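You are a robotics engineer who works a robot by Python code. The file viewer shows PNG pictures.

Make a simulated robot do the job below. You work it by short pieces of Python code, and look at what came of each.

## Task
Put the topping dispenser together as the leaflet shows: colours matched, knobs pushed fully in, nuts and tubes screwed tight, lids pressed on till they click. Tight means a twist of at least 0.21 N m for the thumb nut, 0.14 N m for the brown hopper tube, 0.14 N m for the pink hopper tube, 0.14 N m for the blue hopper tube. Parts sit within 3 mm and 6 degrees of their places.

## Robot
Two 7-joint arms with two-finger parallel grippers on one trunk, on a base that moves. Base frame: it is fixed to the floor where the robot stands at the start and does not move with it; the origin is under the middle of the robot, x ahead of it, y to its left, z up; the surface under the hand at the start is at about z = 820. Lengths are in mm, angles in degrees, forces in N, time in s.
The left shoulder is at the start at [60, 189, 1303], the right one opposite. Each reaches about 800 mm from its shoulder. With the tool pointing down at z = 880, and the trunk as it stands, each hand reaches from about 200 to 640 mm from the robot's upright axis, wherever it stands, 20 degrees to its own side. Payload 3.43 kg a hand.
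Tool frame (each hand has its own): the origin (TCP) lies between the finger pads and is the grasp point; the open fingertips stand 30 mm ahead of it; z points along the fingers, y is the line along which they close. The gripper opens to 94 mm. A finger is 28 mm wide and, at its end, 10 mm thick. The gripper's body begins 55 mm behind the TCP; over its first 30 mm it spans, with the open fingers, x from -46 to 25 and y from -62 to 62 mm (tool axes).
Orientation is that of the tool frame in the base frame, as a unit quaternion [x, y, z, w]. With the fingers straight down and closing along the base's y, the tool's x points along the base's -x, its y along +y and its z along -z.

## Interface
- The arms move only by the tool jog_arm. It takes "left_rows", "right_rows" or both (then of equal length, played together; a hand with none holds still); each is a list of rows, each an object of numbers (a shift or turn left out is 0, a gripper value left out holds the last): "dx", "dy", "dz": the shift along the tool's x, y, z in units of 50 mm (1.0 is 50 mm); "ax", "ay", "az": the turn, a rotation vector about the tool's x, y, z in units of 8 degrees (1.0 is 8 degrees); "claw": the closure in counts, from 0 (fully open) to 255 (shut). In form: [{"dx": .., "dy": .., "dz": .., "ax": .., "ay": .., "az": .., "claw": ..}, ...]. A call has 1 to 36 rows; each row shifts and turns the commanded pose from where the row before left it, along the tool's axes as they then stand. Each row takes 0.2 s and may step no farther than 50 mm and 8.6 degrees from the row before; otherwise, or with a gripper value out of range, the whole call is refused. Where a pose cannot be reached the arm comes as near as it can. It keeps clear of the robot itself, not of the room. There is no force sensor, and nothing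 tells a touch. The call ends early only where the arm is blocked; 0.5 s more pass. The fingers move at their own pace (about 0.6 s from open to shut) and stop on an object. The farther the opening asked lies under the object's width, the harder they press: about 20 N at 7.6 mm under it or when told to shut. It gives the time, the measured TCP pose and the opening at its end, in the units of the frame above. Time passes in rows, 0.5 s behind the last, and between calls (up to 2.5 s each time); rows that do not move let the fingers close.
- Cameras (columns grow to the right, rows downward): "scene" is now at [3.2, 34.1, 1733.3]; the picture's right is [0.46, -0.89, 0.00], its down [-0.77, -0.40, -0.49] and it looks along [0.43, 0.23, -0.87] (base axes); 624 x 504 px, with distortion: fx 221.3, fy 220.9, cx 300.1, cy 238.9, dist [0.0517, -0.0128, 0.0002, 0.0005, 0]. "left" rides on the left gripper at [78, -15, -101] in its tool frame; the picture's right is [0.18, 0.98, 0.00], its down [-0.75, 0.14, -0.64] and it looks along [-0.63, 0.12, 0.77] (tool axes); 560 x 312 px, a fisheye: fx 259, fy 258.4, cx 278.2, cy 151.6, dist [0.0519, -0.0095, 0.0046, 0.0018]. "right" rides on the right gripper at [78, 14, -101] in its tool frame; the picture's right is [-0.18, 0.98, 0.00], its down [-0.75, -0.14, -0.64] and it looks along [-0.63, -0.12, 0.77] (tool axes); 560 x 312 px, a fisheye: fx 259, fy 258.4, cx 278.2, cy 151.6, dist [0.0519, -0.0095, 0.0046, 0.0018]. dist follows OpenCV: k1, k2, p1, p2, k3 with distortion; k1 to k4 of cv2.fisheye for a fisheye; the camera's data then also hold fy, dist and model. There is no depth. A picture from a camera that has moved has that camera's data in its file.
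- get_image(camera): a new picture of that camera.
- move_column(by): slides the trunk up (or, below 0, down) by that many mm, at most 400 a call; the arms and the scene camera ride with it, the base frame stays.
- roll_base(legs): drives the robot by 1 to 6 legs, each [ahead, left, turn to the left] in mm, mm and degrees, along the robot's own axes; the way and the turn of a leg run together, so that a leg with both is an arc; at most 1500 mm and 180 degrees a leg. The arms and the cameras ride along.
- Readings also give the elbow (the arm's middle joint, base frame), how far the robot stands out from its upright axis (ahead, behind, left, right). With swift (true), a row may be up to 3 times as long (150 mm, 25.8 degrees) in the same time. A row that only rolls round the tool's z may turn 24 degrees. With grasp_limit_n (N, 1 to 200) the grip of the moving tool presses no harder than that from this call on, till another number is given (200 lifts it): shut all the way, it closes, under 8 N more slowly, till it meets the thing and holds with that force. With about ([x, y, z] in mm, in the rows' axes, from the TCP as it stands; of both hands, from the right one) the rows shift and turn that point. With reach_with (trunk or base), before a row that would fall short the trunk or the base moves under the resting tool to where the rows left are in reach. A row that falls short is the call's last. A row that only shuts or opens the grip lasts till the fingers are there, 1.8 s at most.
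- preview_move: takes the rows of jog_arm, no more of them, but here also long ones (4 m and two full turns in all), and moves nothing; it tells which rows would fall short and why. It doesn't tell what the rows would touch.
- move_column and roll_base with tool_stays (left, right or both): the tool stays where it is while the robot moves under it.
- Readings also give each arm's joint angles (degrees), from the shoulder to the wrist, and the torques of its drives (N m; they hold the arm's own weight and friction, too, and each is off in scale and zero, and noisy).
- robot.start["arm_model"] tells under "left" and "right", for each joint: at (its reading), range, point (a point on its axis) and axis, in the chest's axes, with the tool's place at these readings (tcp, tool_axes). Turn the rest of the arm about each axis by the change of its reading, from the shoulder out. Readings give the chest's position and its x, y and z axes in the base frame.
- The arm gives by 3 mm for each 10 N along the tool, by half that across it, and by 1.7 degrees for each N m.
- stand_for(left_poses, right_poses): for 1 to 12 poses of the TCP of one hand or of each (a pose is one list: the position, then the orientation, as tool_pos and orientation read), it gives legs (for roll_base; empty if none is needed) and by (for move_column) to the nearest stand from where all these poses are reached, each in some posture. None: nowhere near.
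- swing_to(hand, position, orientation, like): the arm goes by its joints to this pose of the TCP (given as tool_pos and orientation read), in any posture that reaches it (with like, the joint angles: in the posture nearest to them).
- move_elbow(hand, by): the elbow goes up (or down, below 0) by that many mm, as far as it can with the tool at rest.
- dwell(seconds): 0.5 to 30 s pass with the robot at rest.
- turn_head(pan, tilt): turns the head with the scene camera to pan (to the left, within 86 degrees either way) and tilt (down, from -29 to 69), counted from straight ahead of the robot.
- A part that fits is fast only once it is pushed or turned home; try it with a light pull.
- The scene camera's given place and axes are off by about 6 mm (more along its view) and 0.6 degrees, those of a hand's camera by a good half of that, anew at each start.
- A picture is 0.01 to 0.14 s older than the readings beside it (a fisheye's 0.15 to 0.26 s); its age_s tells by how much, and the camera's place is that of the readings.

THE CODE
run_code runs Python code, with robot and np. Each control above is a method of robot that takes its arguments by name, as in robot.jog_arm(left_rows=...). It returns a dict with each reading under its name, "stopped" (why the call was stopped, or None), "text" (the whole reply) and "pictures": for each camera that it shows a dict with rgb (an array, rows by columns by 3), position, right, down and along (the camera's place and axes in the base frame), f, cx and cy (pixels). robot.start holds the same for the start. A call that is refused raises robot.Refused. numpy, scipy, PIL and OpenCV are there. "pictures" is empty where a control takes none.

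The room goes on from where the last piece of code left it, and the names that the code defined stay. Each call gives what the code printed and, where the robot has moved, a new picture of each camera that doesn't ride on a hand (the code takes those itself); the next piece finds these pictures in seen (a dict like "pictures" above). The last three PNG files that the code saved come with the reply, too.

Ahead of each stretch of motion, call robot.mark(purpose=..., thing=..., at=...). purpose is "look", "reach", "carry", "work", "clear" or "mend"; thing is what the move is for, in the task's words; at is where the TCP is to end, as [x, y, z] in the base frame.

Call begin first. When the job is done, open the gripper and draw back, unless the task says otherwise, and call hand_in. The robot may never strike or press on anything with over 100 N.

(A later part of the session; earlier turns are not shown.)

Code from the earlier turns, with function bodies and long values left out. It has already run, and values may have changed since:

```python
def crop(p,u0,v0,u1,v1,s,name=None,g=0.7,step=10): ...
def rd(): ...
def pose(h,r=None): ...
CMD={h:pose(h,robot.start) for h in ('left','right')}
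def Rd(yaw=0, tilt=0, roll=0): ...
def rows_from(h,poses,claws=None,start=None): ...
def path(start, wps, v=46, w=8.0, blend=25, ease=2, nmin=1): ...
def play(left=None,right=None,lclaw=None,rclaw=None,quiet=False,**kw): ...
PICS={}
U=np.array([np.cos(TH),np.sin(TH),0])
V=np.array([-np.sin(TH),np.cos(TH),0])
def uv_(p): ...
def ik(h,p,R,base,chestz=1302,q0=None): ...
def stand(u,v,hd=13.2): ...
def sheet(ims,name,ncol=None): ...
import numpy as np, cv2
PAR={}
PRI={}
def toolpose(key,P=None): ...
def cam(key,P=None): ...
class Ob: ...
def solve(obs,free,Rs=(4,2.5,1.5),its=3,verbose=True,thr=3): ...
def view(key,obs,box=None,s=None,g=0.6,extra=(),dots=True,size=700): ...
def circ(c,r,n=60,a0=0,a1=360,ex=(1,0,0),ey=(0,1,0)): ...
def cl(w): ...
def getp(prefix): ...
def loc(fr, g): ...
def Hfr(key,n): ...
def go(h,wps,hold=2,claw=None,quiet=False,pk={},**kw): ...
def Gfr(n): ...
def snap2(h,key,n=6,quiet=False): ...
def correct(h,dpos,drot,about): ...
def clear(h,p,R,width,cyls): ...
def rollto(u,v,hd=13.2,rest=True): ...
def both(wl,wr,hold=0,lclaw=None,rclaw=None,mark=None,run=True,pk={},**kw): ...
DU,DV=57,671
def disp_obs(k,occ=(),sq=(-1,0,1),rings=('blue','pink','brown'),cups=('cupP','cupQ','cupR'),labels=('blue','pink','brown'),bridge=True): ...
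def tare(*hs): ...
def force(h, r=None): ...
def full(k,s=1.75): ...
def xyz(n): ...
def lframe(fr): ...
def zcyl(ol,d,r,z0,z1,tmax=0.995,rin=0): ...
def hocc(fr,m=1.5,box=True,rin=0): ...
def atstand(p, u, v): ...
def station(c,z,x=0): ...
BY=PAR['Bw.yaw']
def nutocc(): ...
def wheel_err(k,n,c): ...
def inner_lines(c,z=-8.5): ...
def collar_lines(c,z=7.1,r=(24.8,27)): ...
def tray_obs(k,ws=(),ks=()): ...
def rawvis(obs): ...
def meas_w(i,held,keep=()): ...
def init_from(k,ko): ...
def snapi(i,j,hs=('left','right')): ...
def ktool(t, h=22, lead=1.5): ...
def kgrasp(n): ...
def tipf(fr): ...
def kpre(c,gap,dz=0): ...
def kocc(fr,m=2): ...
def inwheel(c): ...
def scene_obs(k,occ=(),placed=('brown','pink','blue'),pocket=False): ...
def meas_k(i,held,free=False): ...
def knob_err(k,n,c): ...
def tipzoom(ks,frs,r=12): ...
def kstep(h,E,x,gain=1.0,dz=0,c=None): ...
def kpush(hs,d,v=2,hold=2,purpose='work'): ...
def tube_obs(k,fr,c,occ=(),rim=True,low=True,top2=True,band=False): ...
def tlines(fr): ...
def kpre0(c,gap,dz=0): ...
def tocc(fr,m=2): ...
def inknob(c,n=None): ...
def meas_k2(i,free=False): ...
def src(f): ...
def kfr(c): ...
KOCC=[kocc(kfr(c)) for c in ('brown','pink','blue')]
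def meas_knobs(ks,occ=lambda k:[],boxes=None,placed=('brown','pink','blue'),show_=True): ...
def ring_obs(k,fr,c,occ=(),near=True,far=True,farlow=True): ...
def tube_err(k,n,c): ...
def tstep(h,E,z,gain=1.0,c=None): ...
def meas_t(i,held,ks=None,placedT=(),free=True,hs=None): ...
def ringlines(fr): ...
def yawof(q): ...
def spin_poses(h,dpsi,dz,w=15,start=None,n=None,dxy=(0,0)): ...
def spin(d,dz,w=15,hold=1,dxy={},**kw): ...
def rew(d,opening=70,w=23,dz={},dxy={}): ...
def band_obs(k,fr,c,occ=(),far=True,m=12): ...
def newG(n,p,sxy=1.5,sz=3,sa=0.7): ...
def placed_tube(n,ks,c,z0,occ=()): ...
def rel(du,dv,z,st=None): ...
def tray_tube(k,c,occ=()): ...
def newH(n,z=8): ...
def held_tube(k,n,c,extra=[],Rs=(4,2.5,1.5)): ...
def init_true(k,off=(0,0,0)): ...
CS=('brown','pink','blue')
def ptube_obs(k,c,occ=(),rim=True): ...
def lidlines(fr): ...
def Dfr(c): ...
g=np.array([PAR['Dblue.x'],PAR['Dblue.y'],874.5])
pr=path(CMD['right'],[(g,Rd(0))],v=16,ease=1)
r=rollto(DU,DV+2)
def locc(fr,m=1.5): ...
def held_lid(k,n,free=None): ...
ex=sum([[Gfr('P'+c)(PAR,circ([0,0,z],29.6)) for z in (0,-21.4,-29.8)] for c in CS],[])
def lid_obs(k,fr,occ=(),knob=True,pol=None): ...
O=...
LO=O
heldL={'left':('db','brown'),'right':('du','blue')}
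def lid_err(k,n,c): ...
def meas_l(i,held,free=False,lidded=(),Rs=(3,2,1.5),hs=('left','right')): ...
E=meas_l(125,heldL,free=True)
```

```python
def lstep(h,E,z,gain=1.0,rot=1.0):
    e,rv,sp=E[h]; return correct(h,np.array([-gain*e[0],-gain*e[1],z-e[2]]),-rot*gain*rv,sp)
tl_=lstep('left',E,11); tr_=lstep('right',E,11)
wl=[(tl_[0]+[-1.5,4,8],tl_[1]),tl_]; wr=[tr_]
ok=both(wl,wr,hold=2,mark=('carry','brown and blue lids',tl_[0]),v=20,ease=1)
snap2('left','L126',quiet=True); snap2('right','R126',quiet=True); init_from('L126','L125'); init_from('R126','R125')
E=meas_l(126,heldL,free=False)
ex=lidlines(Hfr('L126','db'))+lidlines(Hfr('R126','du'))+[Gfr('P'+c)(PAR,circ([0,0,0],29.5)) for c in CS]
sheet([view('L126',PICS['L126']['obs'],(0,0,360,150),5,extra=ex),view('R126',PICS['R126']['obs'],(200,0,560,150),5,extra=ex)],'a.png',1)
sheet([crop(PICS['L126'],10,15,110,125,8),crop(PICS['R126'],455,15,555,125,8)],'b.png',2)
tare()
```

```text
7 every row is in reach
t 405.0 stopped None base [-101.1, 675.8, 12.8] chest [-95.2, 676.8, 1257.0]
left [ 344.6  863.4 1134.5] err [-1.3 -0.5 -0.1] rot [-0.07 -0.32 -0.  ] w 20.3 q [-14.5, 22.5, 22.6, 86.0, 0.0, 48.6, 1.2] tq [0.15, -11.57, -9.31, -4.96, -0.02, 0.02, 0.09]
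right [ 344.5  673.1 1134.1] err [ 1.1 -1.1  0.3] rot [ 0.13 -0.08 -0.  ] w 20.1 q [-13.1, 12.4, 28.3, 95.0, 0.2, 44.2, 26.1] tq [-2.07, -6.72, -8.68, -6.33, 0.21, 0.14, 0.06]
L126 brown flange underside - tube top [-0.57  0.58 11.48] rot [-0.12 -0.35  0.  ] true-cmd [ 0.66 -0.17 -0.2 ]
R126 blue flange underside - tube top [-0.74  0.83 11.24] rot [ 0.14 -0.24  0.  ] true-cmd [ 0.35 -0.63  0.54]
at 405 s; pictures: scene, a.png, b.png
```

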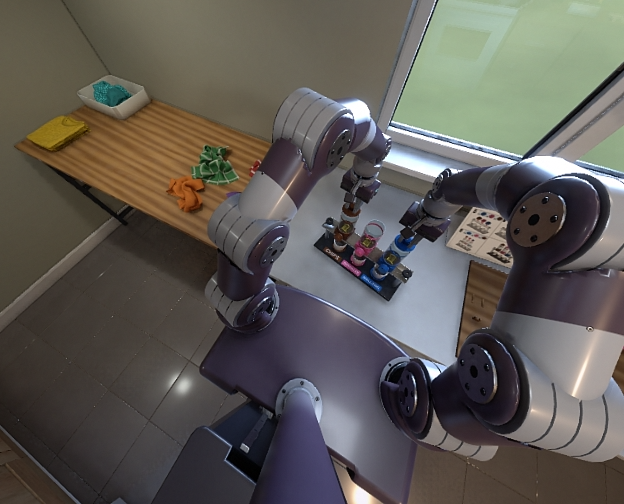

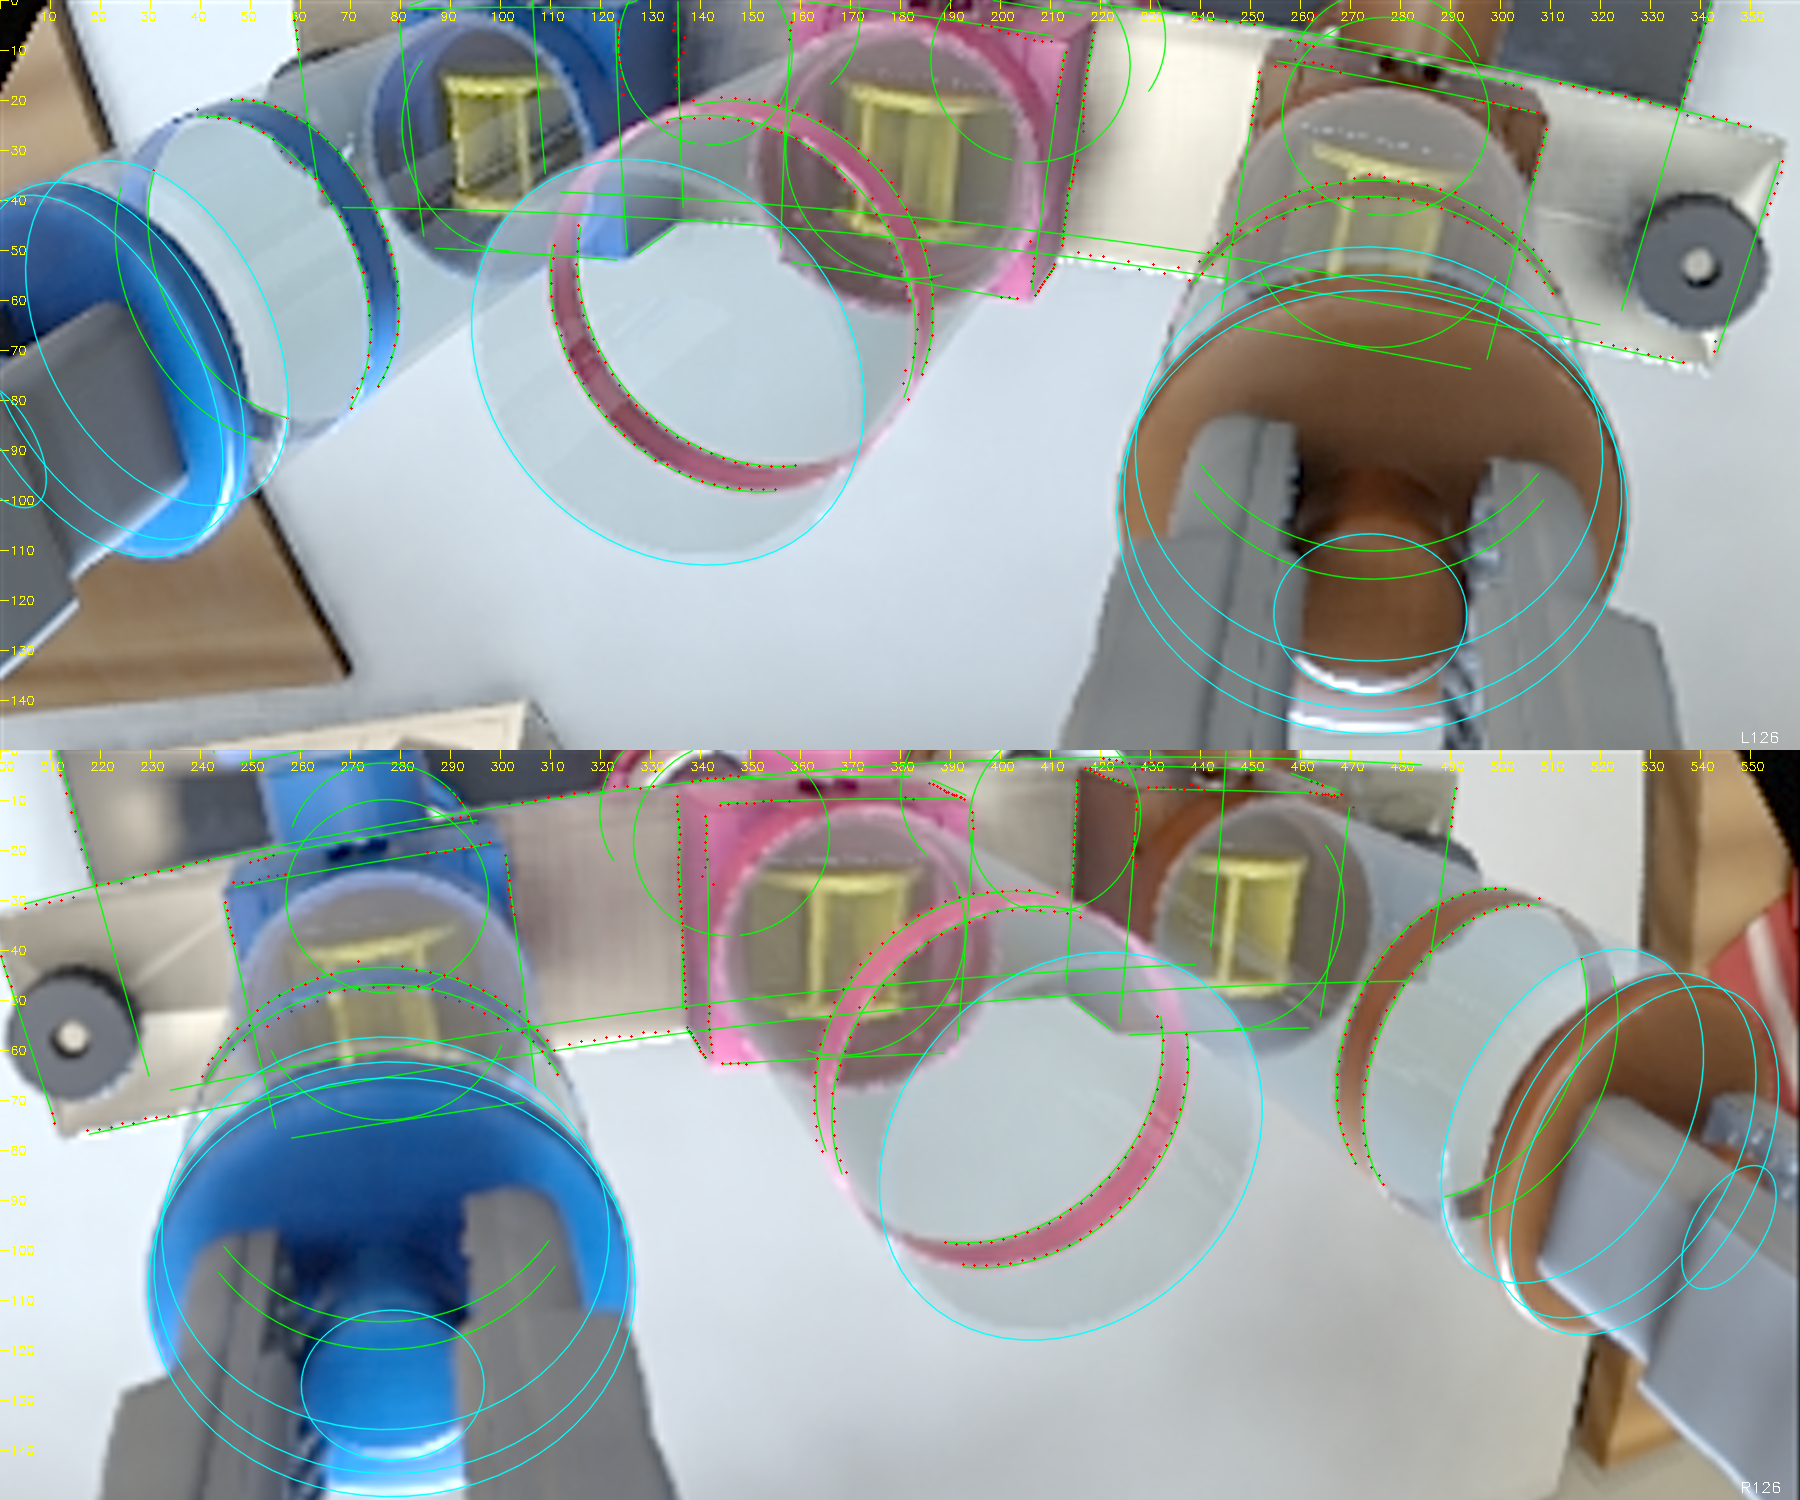

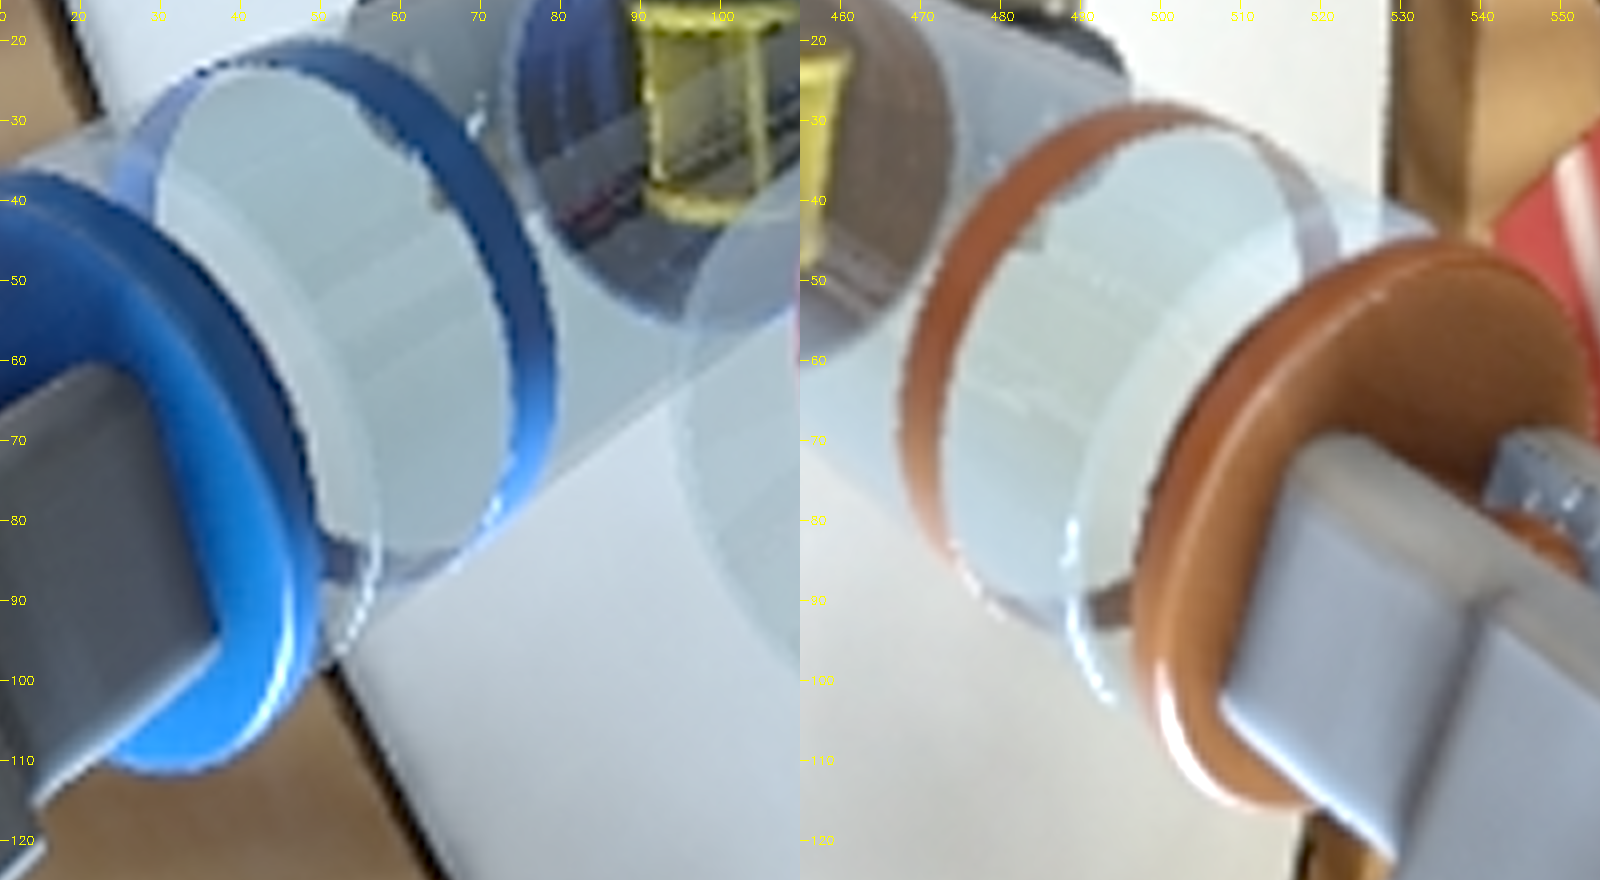

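```python
O=lid_obs('L126',Hfr('L126','db'))+lid_obs('R126',Hfr('R126','du'))+lid_obs('R126',Hfr('L126','db'),knob=False)+lid_obs('L126',Hfr('R126','du'),knob=False)
solve(O,['db','du'],Rs=(1.5,1.2))
E={h:lid_err(h[0].upper()+'126',n,c) for h,(n,c) in heldL.items()}
if all(np.linalg.norm(E[h][0][:2])<2 for h in E):
    m={h:lstep(h,E,9.0,rot=0.7) for h in E}; t={h:lstep(h,E,3.0,rot=0.7) for h in E}
    a={h:[m[h]]+path(m[h],[t[h]],v=3,ease=0) for h in E}
    for h in a: a[h]+=[a[h][-1]]*2
    robot.mark(purpose='carry',thing='brown and blue lids',at=[float(x) for x in t['left'][0]])
    r=play(**a); force('left'); force('right')
    snapi(127,126)
    E=meas_l(127,heldL)
    sheet([crop(PICS['L127'],10,15,110,125,8),crop(PICS['R127'],455,15,555,125,8)],'b.png',2)
```

```text
db x=1.02(0.09) y=-0.01(0.07) z=32.25(0.17) a=-0.24(0.26) b=-0.17(0.22) c=0.00(0.01)
du x=-0.37(0.09) y=-0.26(0.08) z=32.71(0.17) a=0.14(0.26) b=-0.29(0.22) c=-0.00(0.01)
L126 brown flange underside - tube top [-0.41  0.6  10.87] rot [ 0.14 -0.49  0.  ] true-cmd [ 0.66 -0.17 -0.2 ]
R126 blue flange underside - tube top [-0.55  0.74 10.82] rot [-0.06 -0.29  0.  ] true-cmd [ 0.35 -0.63  0.54]
t 406.1 stopped None base [-101.1, 675.8, 12.8] chest [-95.3, 676.8, 1257.0]
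left [ 346.8  862.8 1125.2] err [ 0.3 -0.5 -1.5] rot [0.03 0.03 0.11] w 20.3 q [-14.6, 23.9, 22.8, 85.2, 0.0, 48.5, 1.3] tq [0.08, -11.48, -9.54, -5.0, -0.02, -0.04, 0.05]
right [ 345.3  672.9 1127.4] err [ 1.2 -0.6  1.4] rot [-0.25 -0.06 -0.11] w 20.1 q [-12.9, 13.5, 28.7, 94.5, 0.1, 43.8, 26.1] tq [-1.42, -6.23, -8.42, -6.57, 0.14, 0.04, 0.02]
left F [ 0.3 -0.1  0. ] M [-0.01 -0.   -0.04] tq7 0.05 q7 1.3
right F [ 1.4 -0.6 -1.1] M [0.07 0.12 0.03] tq7 0.02 q7 26.1
L127 brown flange underside - tube top [-0.38  0.8   2.73] rot [0.23 0.2  0.  ] true-cmd [ 0.5   0.5  -0.48]
R127 blue flange underside - tube top [0.15 0.1  3.34] rot [-0.45  0.22  0.  ] true-cmd [ 0.71 -0.24  0.88]
at 406 s; pictures: scene, b.png
```

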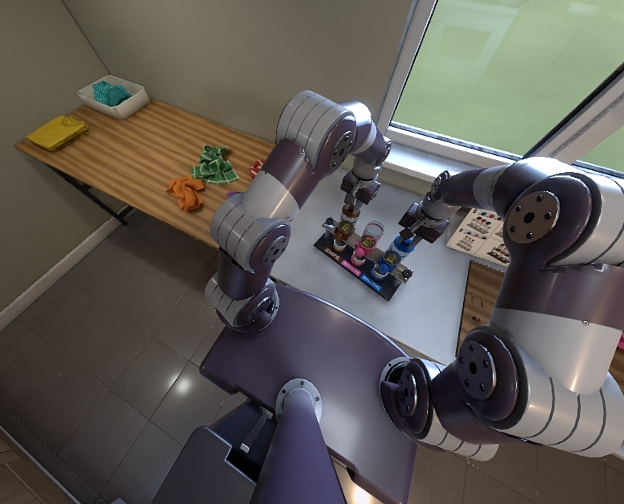

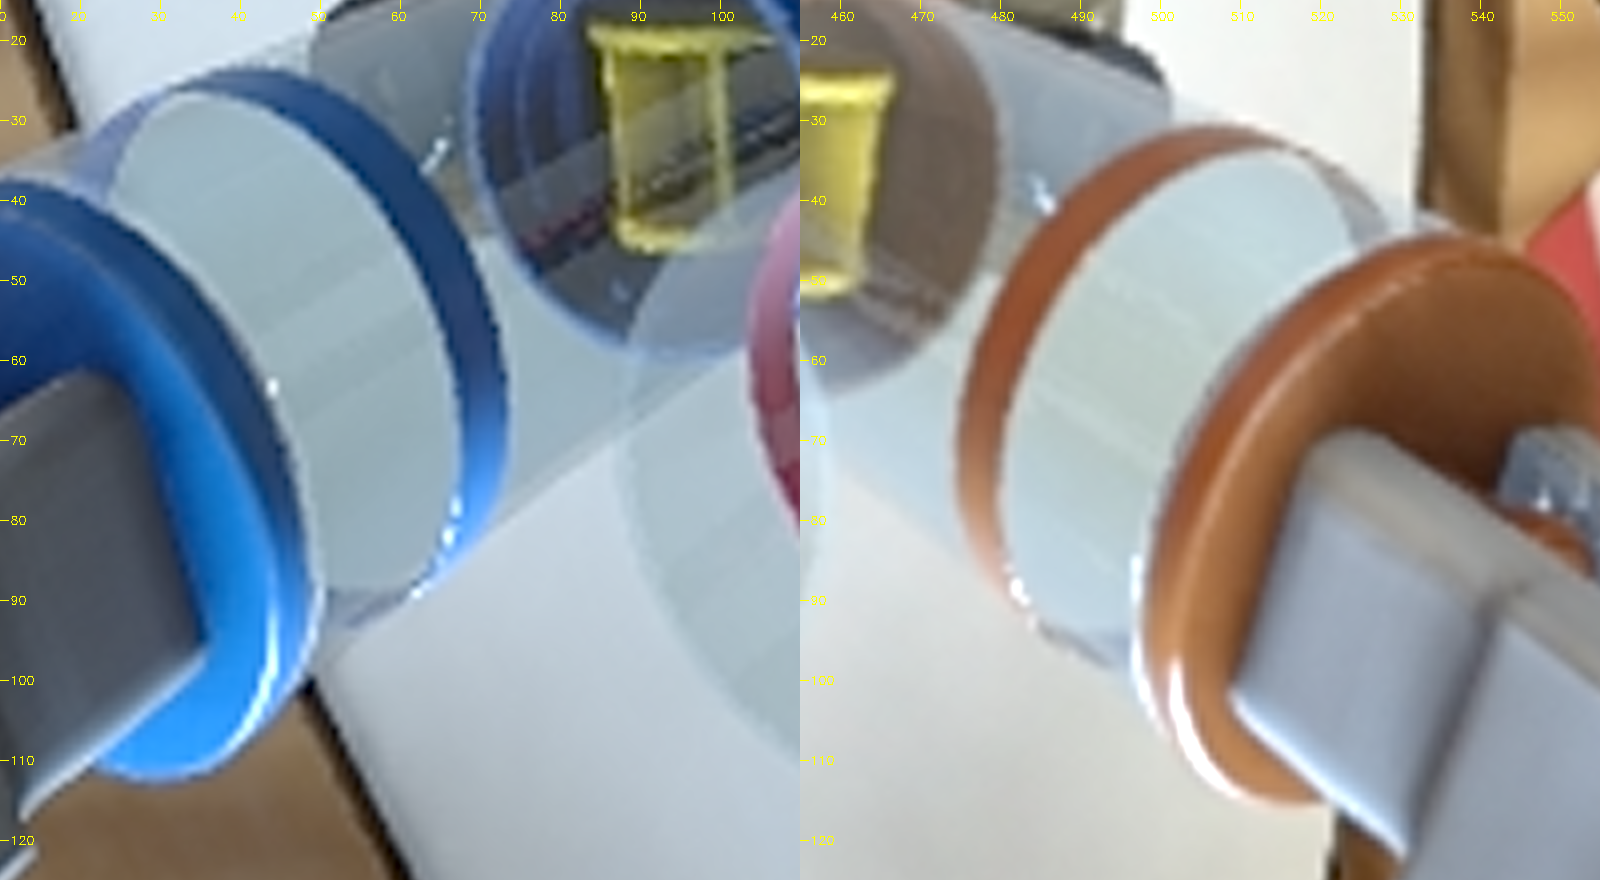

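```python
def zpush(dz,v=2.5,hold=1,dxy={}):
    n=max(int(np.ceil(abs(d)/v)) for d in dz.values())
    a={h:[(CMD[h][0]+np.r_[dxy.get(h,(0,0)),d]*(i+1)/n,CMD[h][1]) for i in range(n)] for h,d in dz.items()}
    for h in a: a[h]+=[a[h][-1]]*hold
    r=play(**a,quiet=True)
    for h in dz: p,R=pose(h); print(h,'z %.1f'%p[2],'err',np.round(p-CMD[h][0],1),'w',r[h+'_gripper_width'],end=' '); force(h)
    return r
robot.mark(purpose='work',thing='brown and blue lids',at=[float(x) for x in CMD['left'][0]-[0,0,3]])
r=zpush({'left':-5.5,'right':-6},dxy={'left':(0.2,-0.4)})
snapi(128,127)
E=meas_l(128,heldL)
sheet([crop(PICS['L128'],10,15,110,125,8),crop(PICS['R128'],455,15,555,125,8)],'b.png',2)
```

```text
left z 1125.5 err [-0.1 -0.9  4.3] w 20.3 left F [ -0.7  -0.1 -10. ] M [ 0.04 -0.05  0.02] tq7 0.11 q7 1.3
right z 1125.4 err [ 0.8 -1.9  5.4] w 20.1 right F [-0.6 -1.  -9.5] M [ 0.04 -0.23  0.02] tq7 0.05 q7 25.9
L128 brown flange underside - tube top [ 0.99  0.86 -3.36] rot [0.4  0.02 0.  ] true-cmd [ 1.56  0.85 -1.07]
R128 blue flange underside - tube top [-0.   -0.    2.05] rot [-0.03 -0.16  0.  ] true-cmd [ 0.3  -0.62  5.59]
at 407 s; pictures: scene, b.png
```

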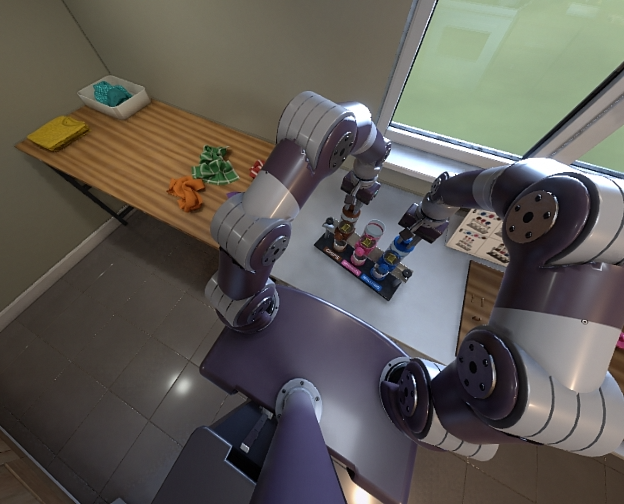

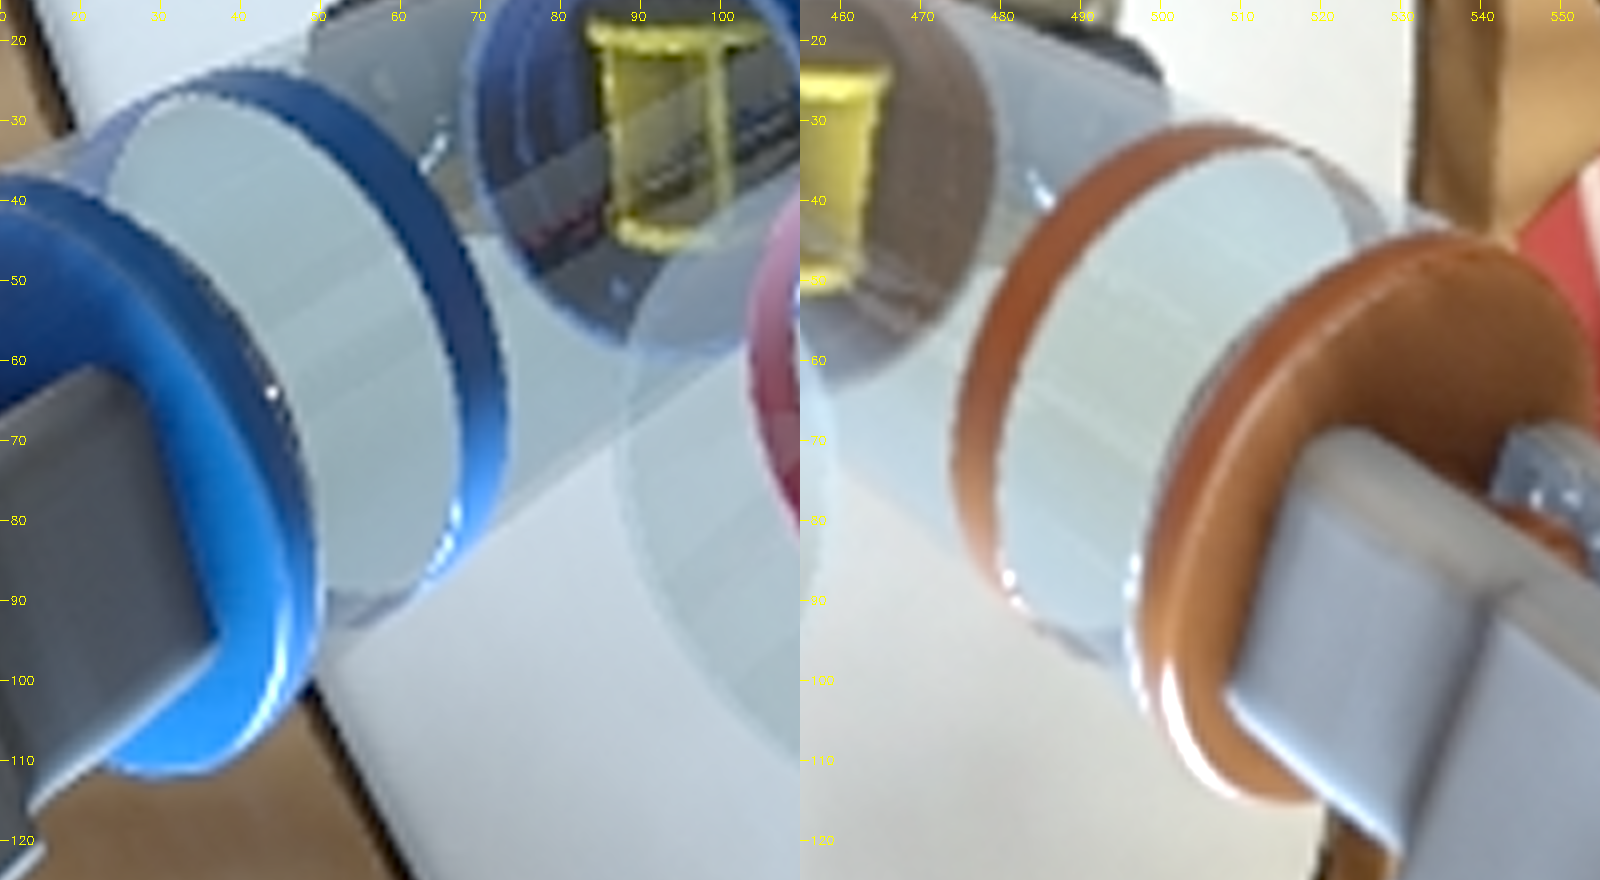

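```python
def snapt(i,j,hs=('left','right')):
    # start from the tool reading's change
    for h in hs:
        k=h[0].upper()+str(i); ko=h[0].upper()+str(j); snap2(h,k,quiet=True)
        d=PICS[k]['tool'][0]+(toolpose(ko)[0]-PICS[ko]['tool'][0])-toolpose(k)[0]
        for a,v in zip('xyz',d): PAR[k+'.'+a]+=v
r=zpush({'left':-5,'right':-5})
snapt(129,127)
E=meas_l(129,heldL)
sheet([crop(PICS['L129'],10,15,110,125,8),crop(PICS['R129'],455,15,555,125,8)],'b.png',2)
```

```text
left z 1123.7 err [-0.1 -1.4  7.5] w 20.3 left F [ -0.8   1.5 -18.5] M [-0.12 -0.16 -0.03] tq7 0.05 q7 1.3
right z 1123.5 err [ 0.2 -1.   8.5] w 20.1 right F [ -3.3  -1.1 -17.5] M [ 0.06 -0.42  0.02] tq7 0.05 q7 25.8
L129 brown flange underside - tube top [-0.44  0.04  0.98] rot [ 0.24 -0.21  0.  ] true-cmd [-0.02  0.14  8.28]
R129 blue flange underside - tube top [-0.39  0.19  1.1 ] rot [ 0.13 -0.41  0.  ] true-cmd [-0.25 -0.53  9.64]
at 408 s; pictures: scene, b.png
```

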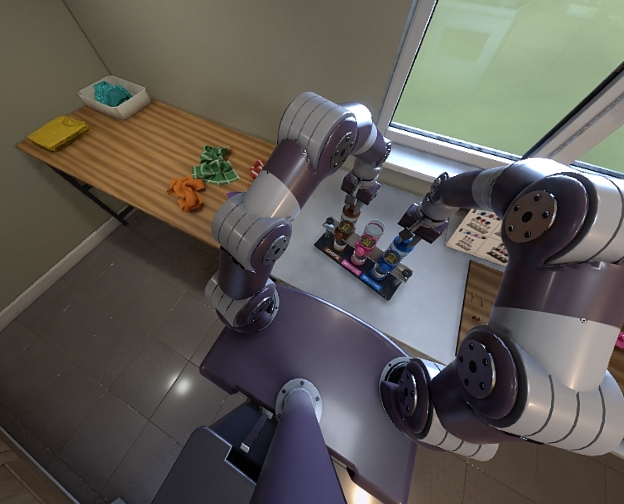

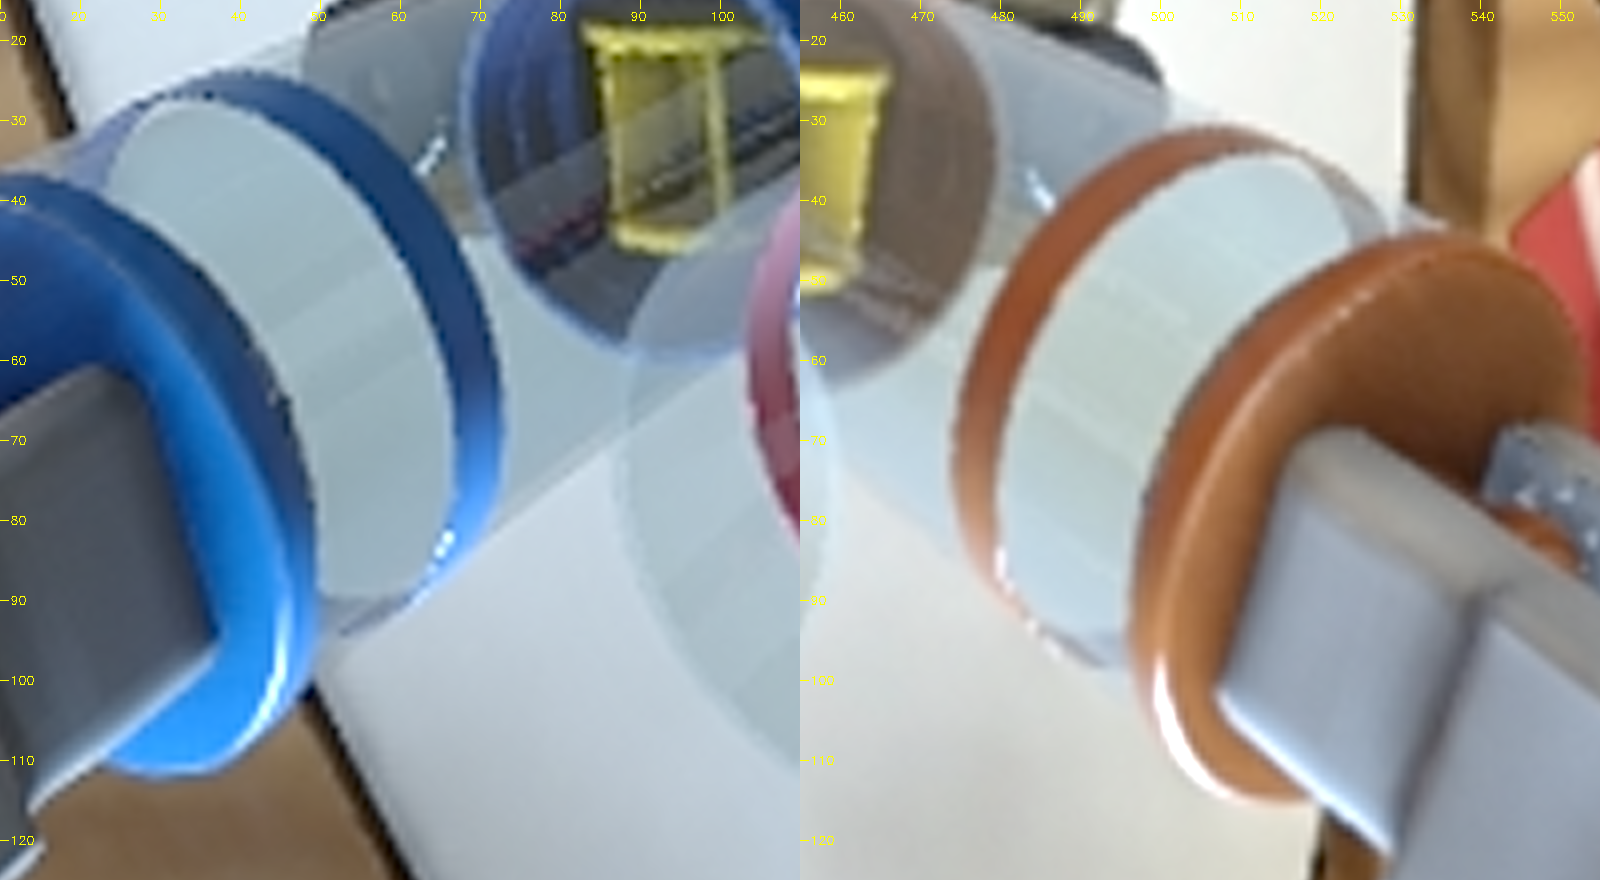

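```python
r=zpush({'left':-4.5,'right':-5},dxy={'right':(0.4,0)})
snapt(130,129)
E=meas_l(130,heldL)
sheet([crop(PICS['L130'],10,15,110,125,8),crop(PICS['R130'],455,15,555,125,8)],'b.png',2)
```

```text
left z 1123.5 err [-0.3 -1.5 11.8] w 20.3 left F [ -1.7   0.4 -25.3] M [-0.09 -0.04 -0.03] tq7 0.05 q7 1.2
right z 1123.9 err [-0.4 -1.2 13.9] w 20.1 right F [ -3.6  -0.7 -26.5] M [ 0.19 -0.44  0.  ] tq7 0.06 q7 26.1
L130 brown flange underside - tube top [-0.47  0.03  0.9 ] rot [ 0.21 -0.54  0.  ] true-cmd [-0.26  0.15 12.7 ]
R130 blue flange underside - tube top [-0.22  0.18  0.57] rot [ 0.03 -0.78  0.  ] true-cmd [-0.72 -0.49 14.1 ]
at 408 s; pictures: scene, b.png
```

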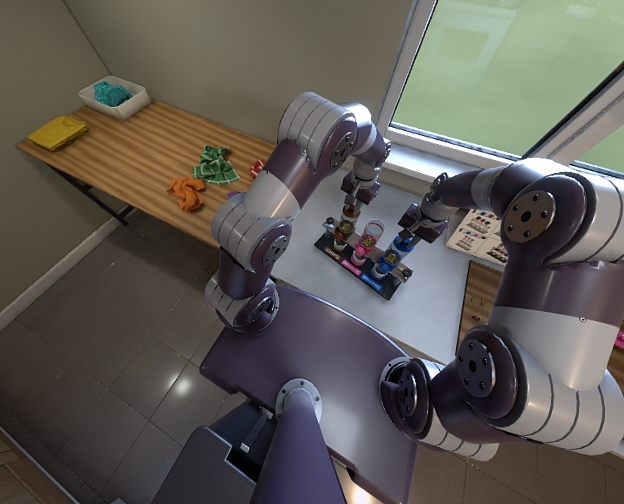

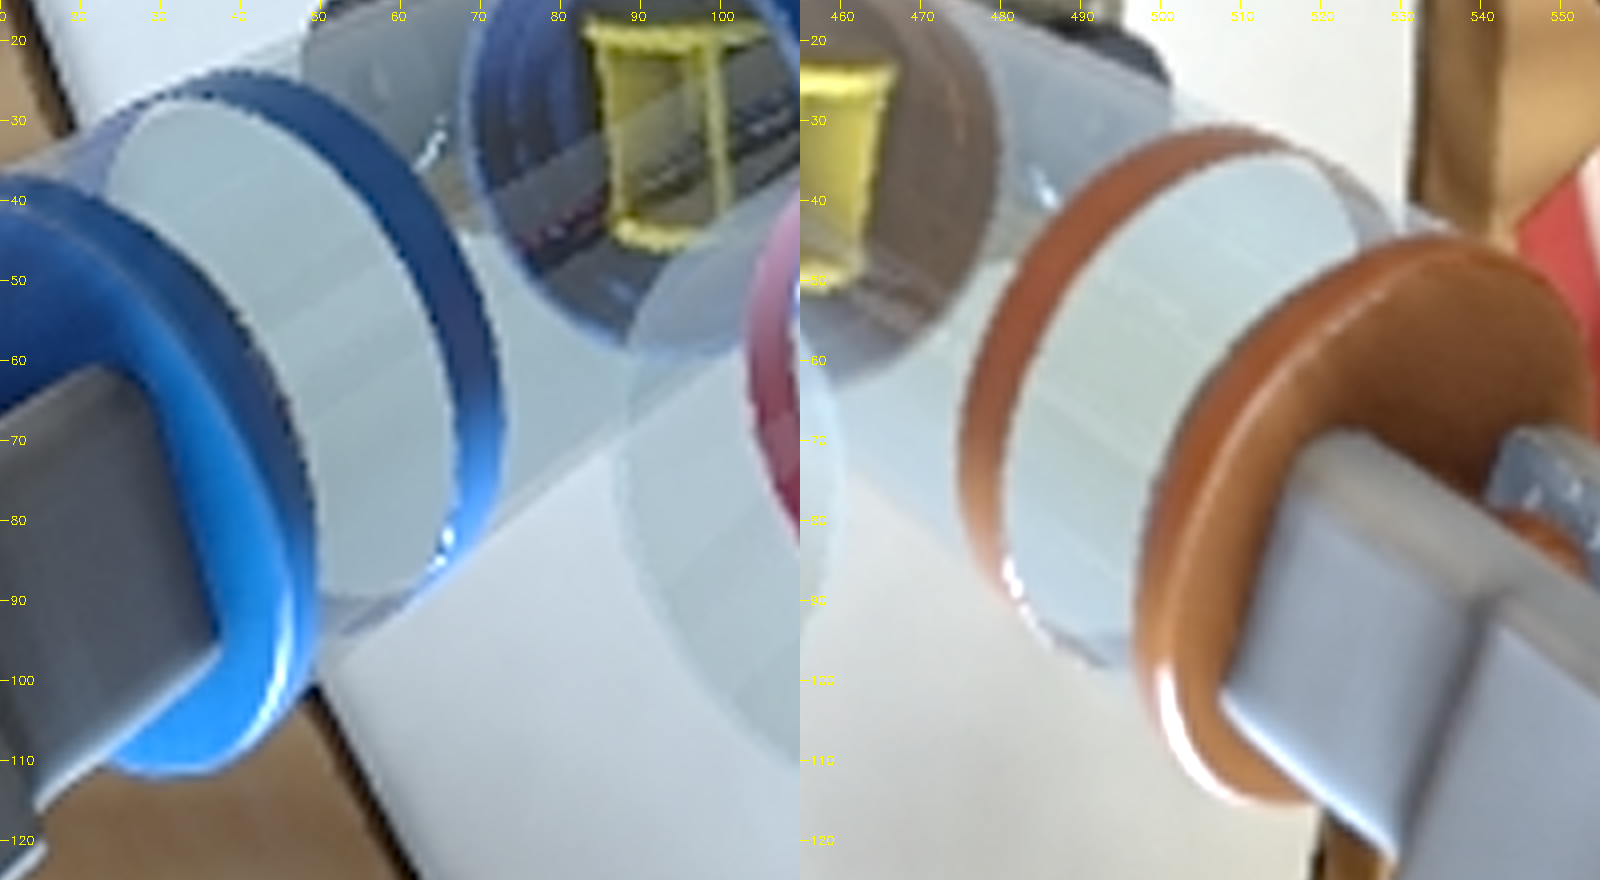

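```python
robot.mark(purpose='work',thing='brown and blue lids',at=[float(x) for x in pose('left')[0]+[0,0,3.5]])
r=zpush({'left':15.3,'right':16.4},v=6,dxy={'right':(-0.4,0)})
snapt(131,130)
sheet([crop(PICS['L130'],10,5,130,125,7),crop(PICS['R130'],415,5,535,125,7),crop(PICS['L131'],10,5,130,125,7),crop(PICS['R131'],415,5,535,125,7)],'b.png',2)
def gap(i,c,k):
    # tube height from its band, lid height from its flange, in the side view
    newG('Q',xyz('P'+c)+[0,0,0],sxy=0.5,sz=4,sa=0.1)
for i in (130,131):
    ks=['L%d'%i,'R%d'%i]
    for k in ks:
        lo=[locc(Hfr(h[0].upper()+str(i),n)) for h,(n,c) in heldL.items()]
        O=disp_obs(k,nutocc()+KOCC+lo+[tocc(Gfr('P'+c),1) for c in CS]+[hocc(Gfr('W'+c),4) for c in CS],sq=())+ptube_obs(k,'pink',occ=lo,rim=False)
        solve(O,[k],Rs=(2.5,1.5),verbose=False)
    for h,(n,c) in heldL.items():
        kk=h[0].upper()+str(i); ko=('R' if h=='left' else 'L')+str(i)
        top=Hfr(kk,n)(PAR,np.array([[0,0,-PAR['Lm.t']]]))[0]
        res=[]
        for z0 in (0,3.5):
            newG('Q',np.r_[top[:2],PAR['P'+c+'.z']+z0],sxy=0.3,sz=4,sa=0.1); O=band_obs(ko,Gfr('Q'),c,far=False)
            for o in O: o.R=None
            solve(O,['Q'],Rs=(3.5,2,1.5),verbose=False); res.append(round(PAR['Q.z'],1))
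        print(i,c,'flange underside',round(top[2],1),'tube top',res)
```

```text
left z 1126.9 err [ 0.9  0.7 -0.1] w 20.3 left F [ 0.9 -0.5  1.4] M [ 0.06  0.11 -0.02] tq7 0.08 q7 1.3
right z 1128.0 err [-0.5 -1.2  1.6] w 20.1 right F [1.2 0.6 1.2] M [0.05 0.24 0.03] tq7 0.01 q7 26.0
130 brown flange underside 1086.9 tube top [np.float64(1086.4), np.float64(1086.4)]
130 blue flange underside 1086.2 tube top [np.float64(1085.9), np.float64(1085.9)]
131 brown flange underside 1089.3 tube top [np.float64(1088.1), np.float64(1088.2)]
131 blue flange underside 1089.5 tube top [np.float64(1089.0), np.float64(1089.0)]
at 410 s; pictures: scene, b.png
```

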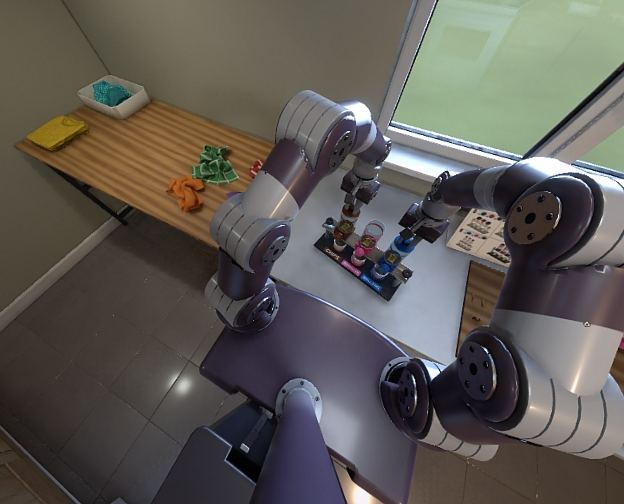

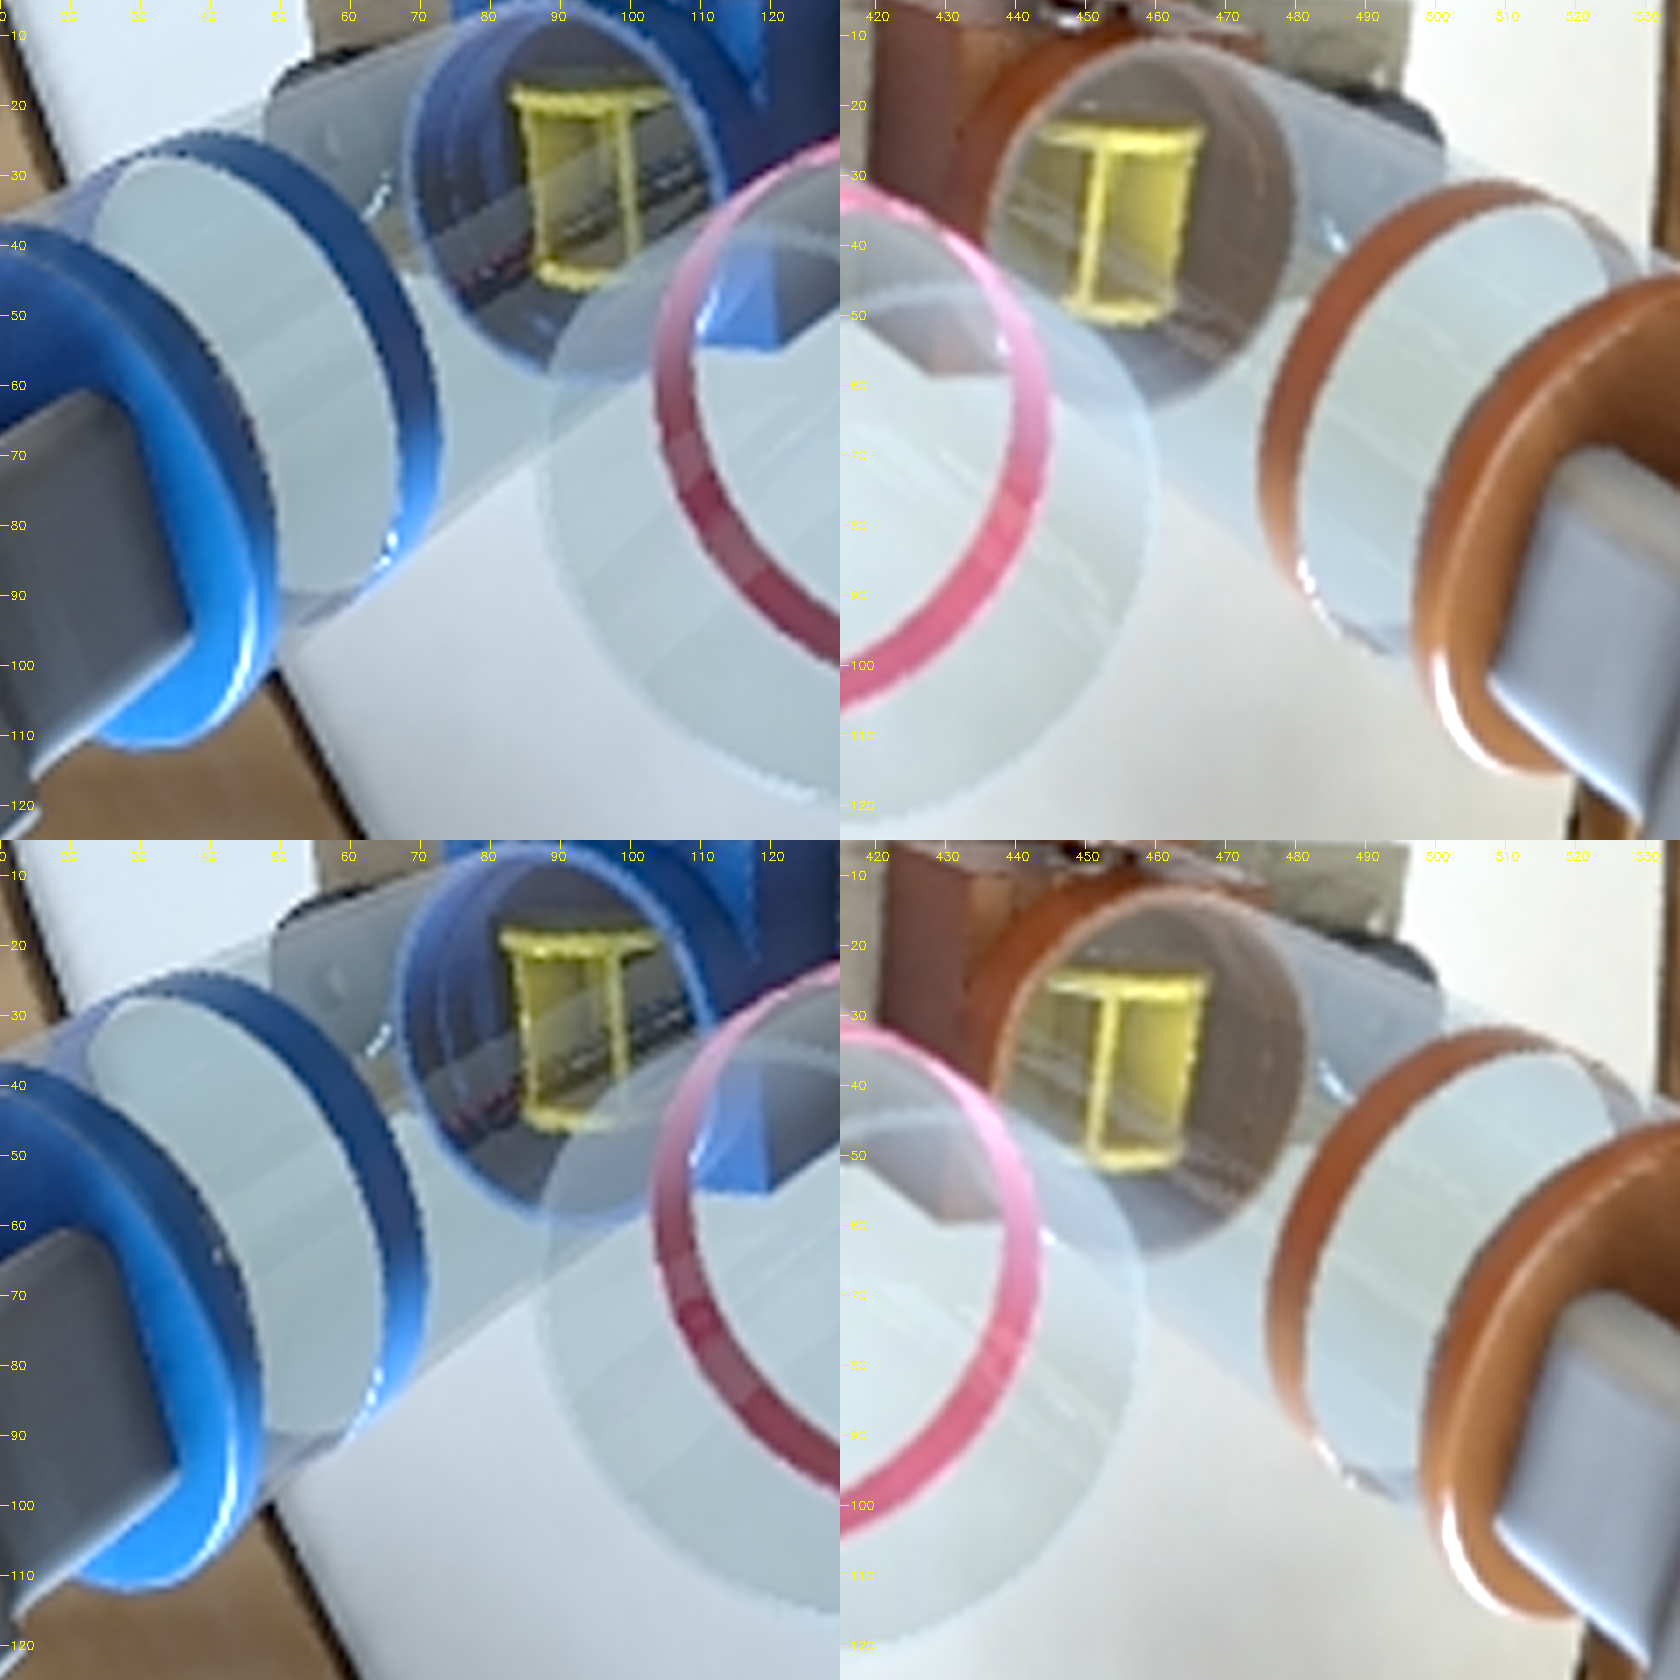

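```python
PU,PV=61,135
pp=atstand(np.array([PAR['Dpink.x'],PAR['Dpink.y'],912]),PU,PV); print(pp,uv_(pp))
print(ik('right',np.array([PAR['Dpink.x'],PAR['Dpink.y'],874.5]),Rd(0),stand(PU,PV),1257,rd()['right_joint angles']))
a={}
dn={'left':-3.8,'right':-4.6}
for h in dn:
    p,R=CMD[h]; q=(p+[0,0,dn[h]],R); a[h]=[(p+[0,0,dn[h]/2],R),q,q,q]
    up=(q[0]*[1,1,0]+[0,0,1153],Rd(0))
    if h=='left': W=[up,(rel(335,190,1150),Rd(0))]; ps=path(q,W,v=26,blend=8)
    else: W=[up,(rel(462,-185,1135),Rd(0)),(pp,Rd(0))]; ps=path(q,W,v=40,blend=8)
    a[h]+=ps; a[h[0]+'claw']=[None,None,cl(42)]
n=max(len(a['left']),len(a['right']))
for h in dn: a[h]+=[a[h][-1]]*(n-len(a[h]))
cy={c:(station(c,0)[:2],30,1091.5) for c in CS}; ck={c:(station(c,0)[:2],11,1109) for c in CS}
for h in dn: print(h,[min(clear(h,p_,R_,42,ck).values()) for p_,R_ in a[h]],[round(p_[2]) for p_,R_ in a[h]])
t=robot.preview_move(left_rows=rows_from('left',a['left']),right_rows=rows_from('right',a['right']))['text']; print(t)
if 'every row' in t:
    robot.mark(purpose='clear',thing='brown and blue lids',at=[float(x) for x in pp])
    r=play(**a)
    snap2('left','L132'); snap2('right','R132')
    sheet([full('L132',3),full('R132',3)],'a.png',1)
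```

```text
[538.85 474.13 912.  ] [633. 339.]
(array([17., 83.,  9., 42., -0., 47., -3.]), 0.0)
left [9.5, 9.5, 9.5, 9.5, 9.5, 13.6, 13.8, 21.3, 41.9, 65.2, 89.8, 114.9, 131.8, 140.2, 140.2, 140.2, 140.2] [1125, 1123, 1123, 1123, 1132, 1148, 1153, 1152, 1152, 1151, 1151, 1150, 1150, 1150, 1150, 1150, 1150]
right [9.5, 9.5, 9.5, 9.5, 9.5, 13.7, 5.3, 36.2, 58.5, 73.8, 89.3, 98.6, 114.4, 136.2, 158.7, 174.1, 181.8] [1124, 1122, 1122, 1122, 1134, 1152, 1144, 1137, 1112, 1084, 1055, 1026, 998, 969, 941, 922, 912]
every row is in reach
t 414.3 stopped None base [-97.6, 676.6, 13.1] chest [-94.9, 677.2, 1255.8]
left [ 187.8  937.4 1150.4] err [ 0.3 -1.8  0.4] rot [-0.11  0.   -0.11] w 42.5 q [0.5, -6.0, 30.2, 117.4, 0.1, 38.3, -13.6] tq [0.04, -5.73, -7.31, -4.41, 0.02, -0.08, 0.07]
right [537.6 472.2 911.8] err [-1.2 -1.9 -0.2] rot [ 0.   -0.11 -0.11] w 42.4 q [16.6, 72.3, 15.7, 44.7, 0.1, 47.2, -3.5] tq [-1.85, -12.96, -9.55, -6.52, 0.18, 0.14, 0.06]
L132 tool-cmd [ 0.3 -1.8  0.4] camtcp-cmd [ 2.2 -2.5  0.7]
R132 tool-cmd [-1.2 -1.9 -0.2] camtcp-cmd [-1.3 -1.   0.2]
at 414 s; pictures: scene, a.png
```

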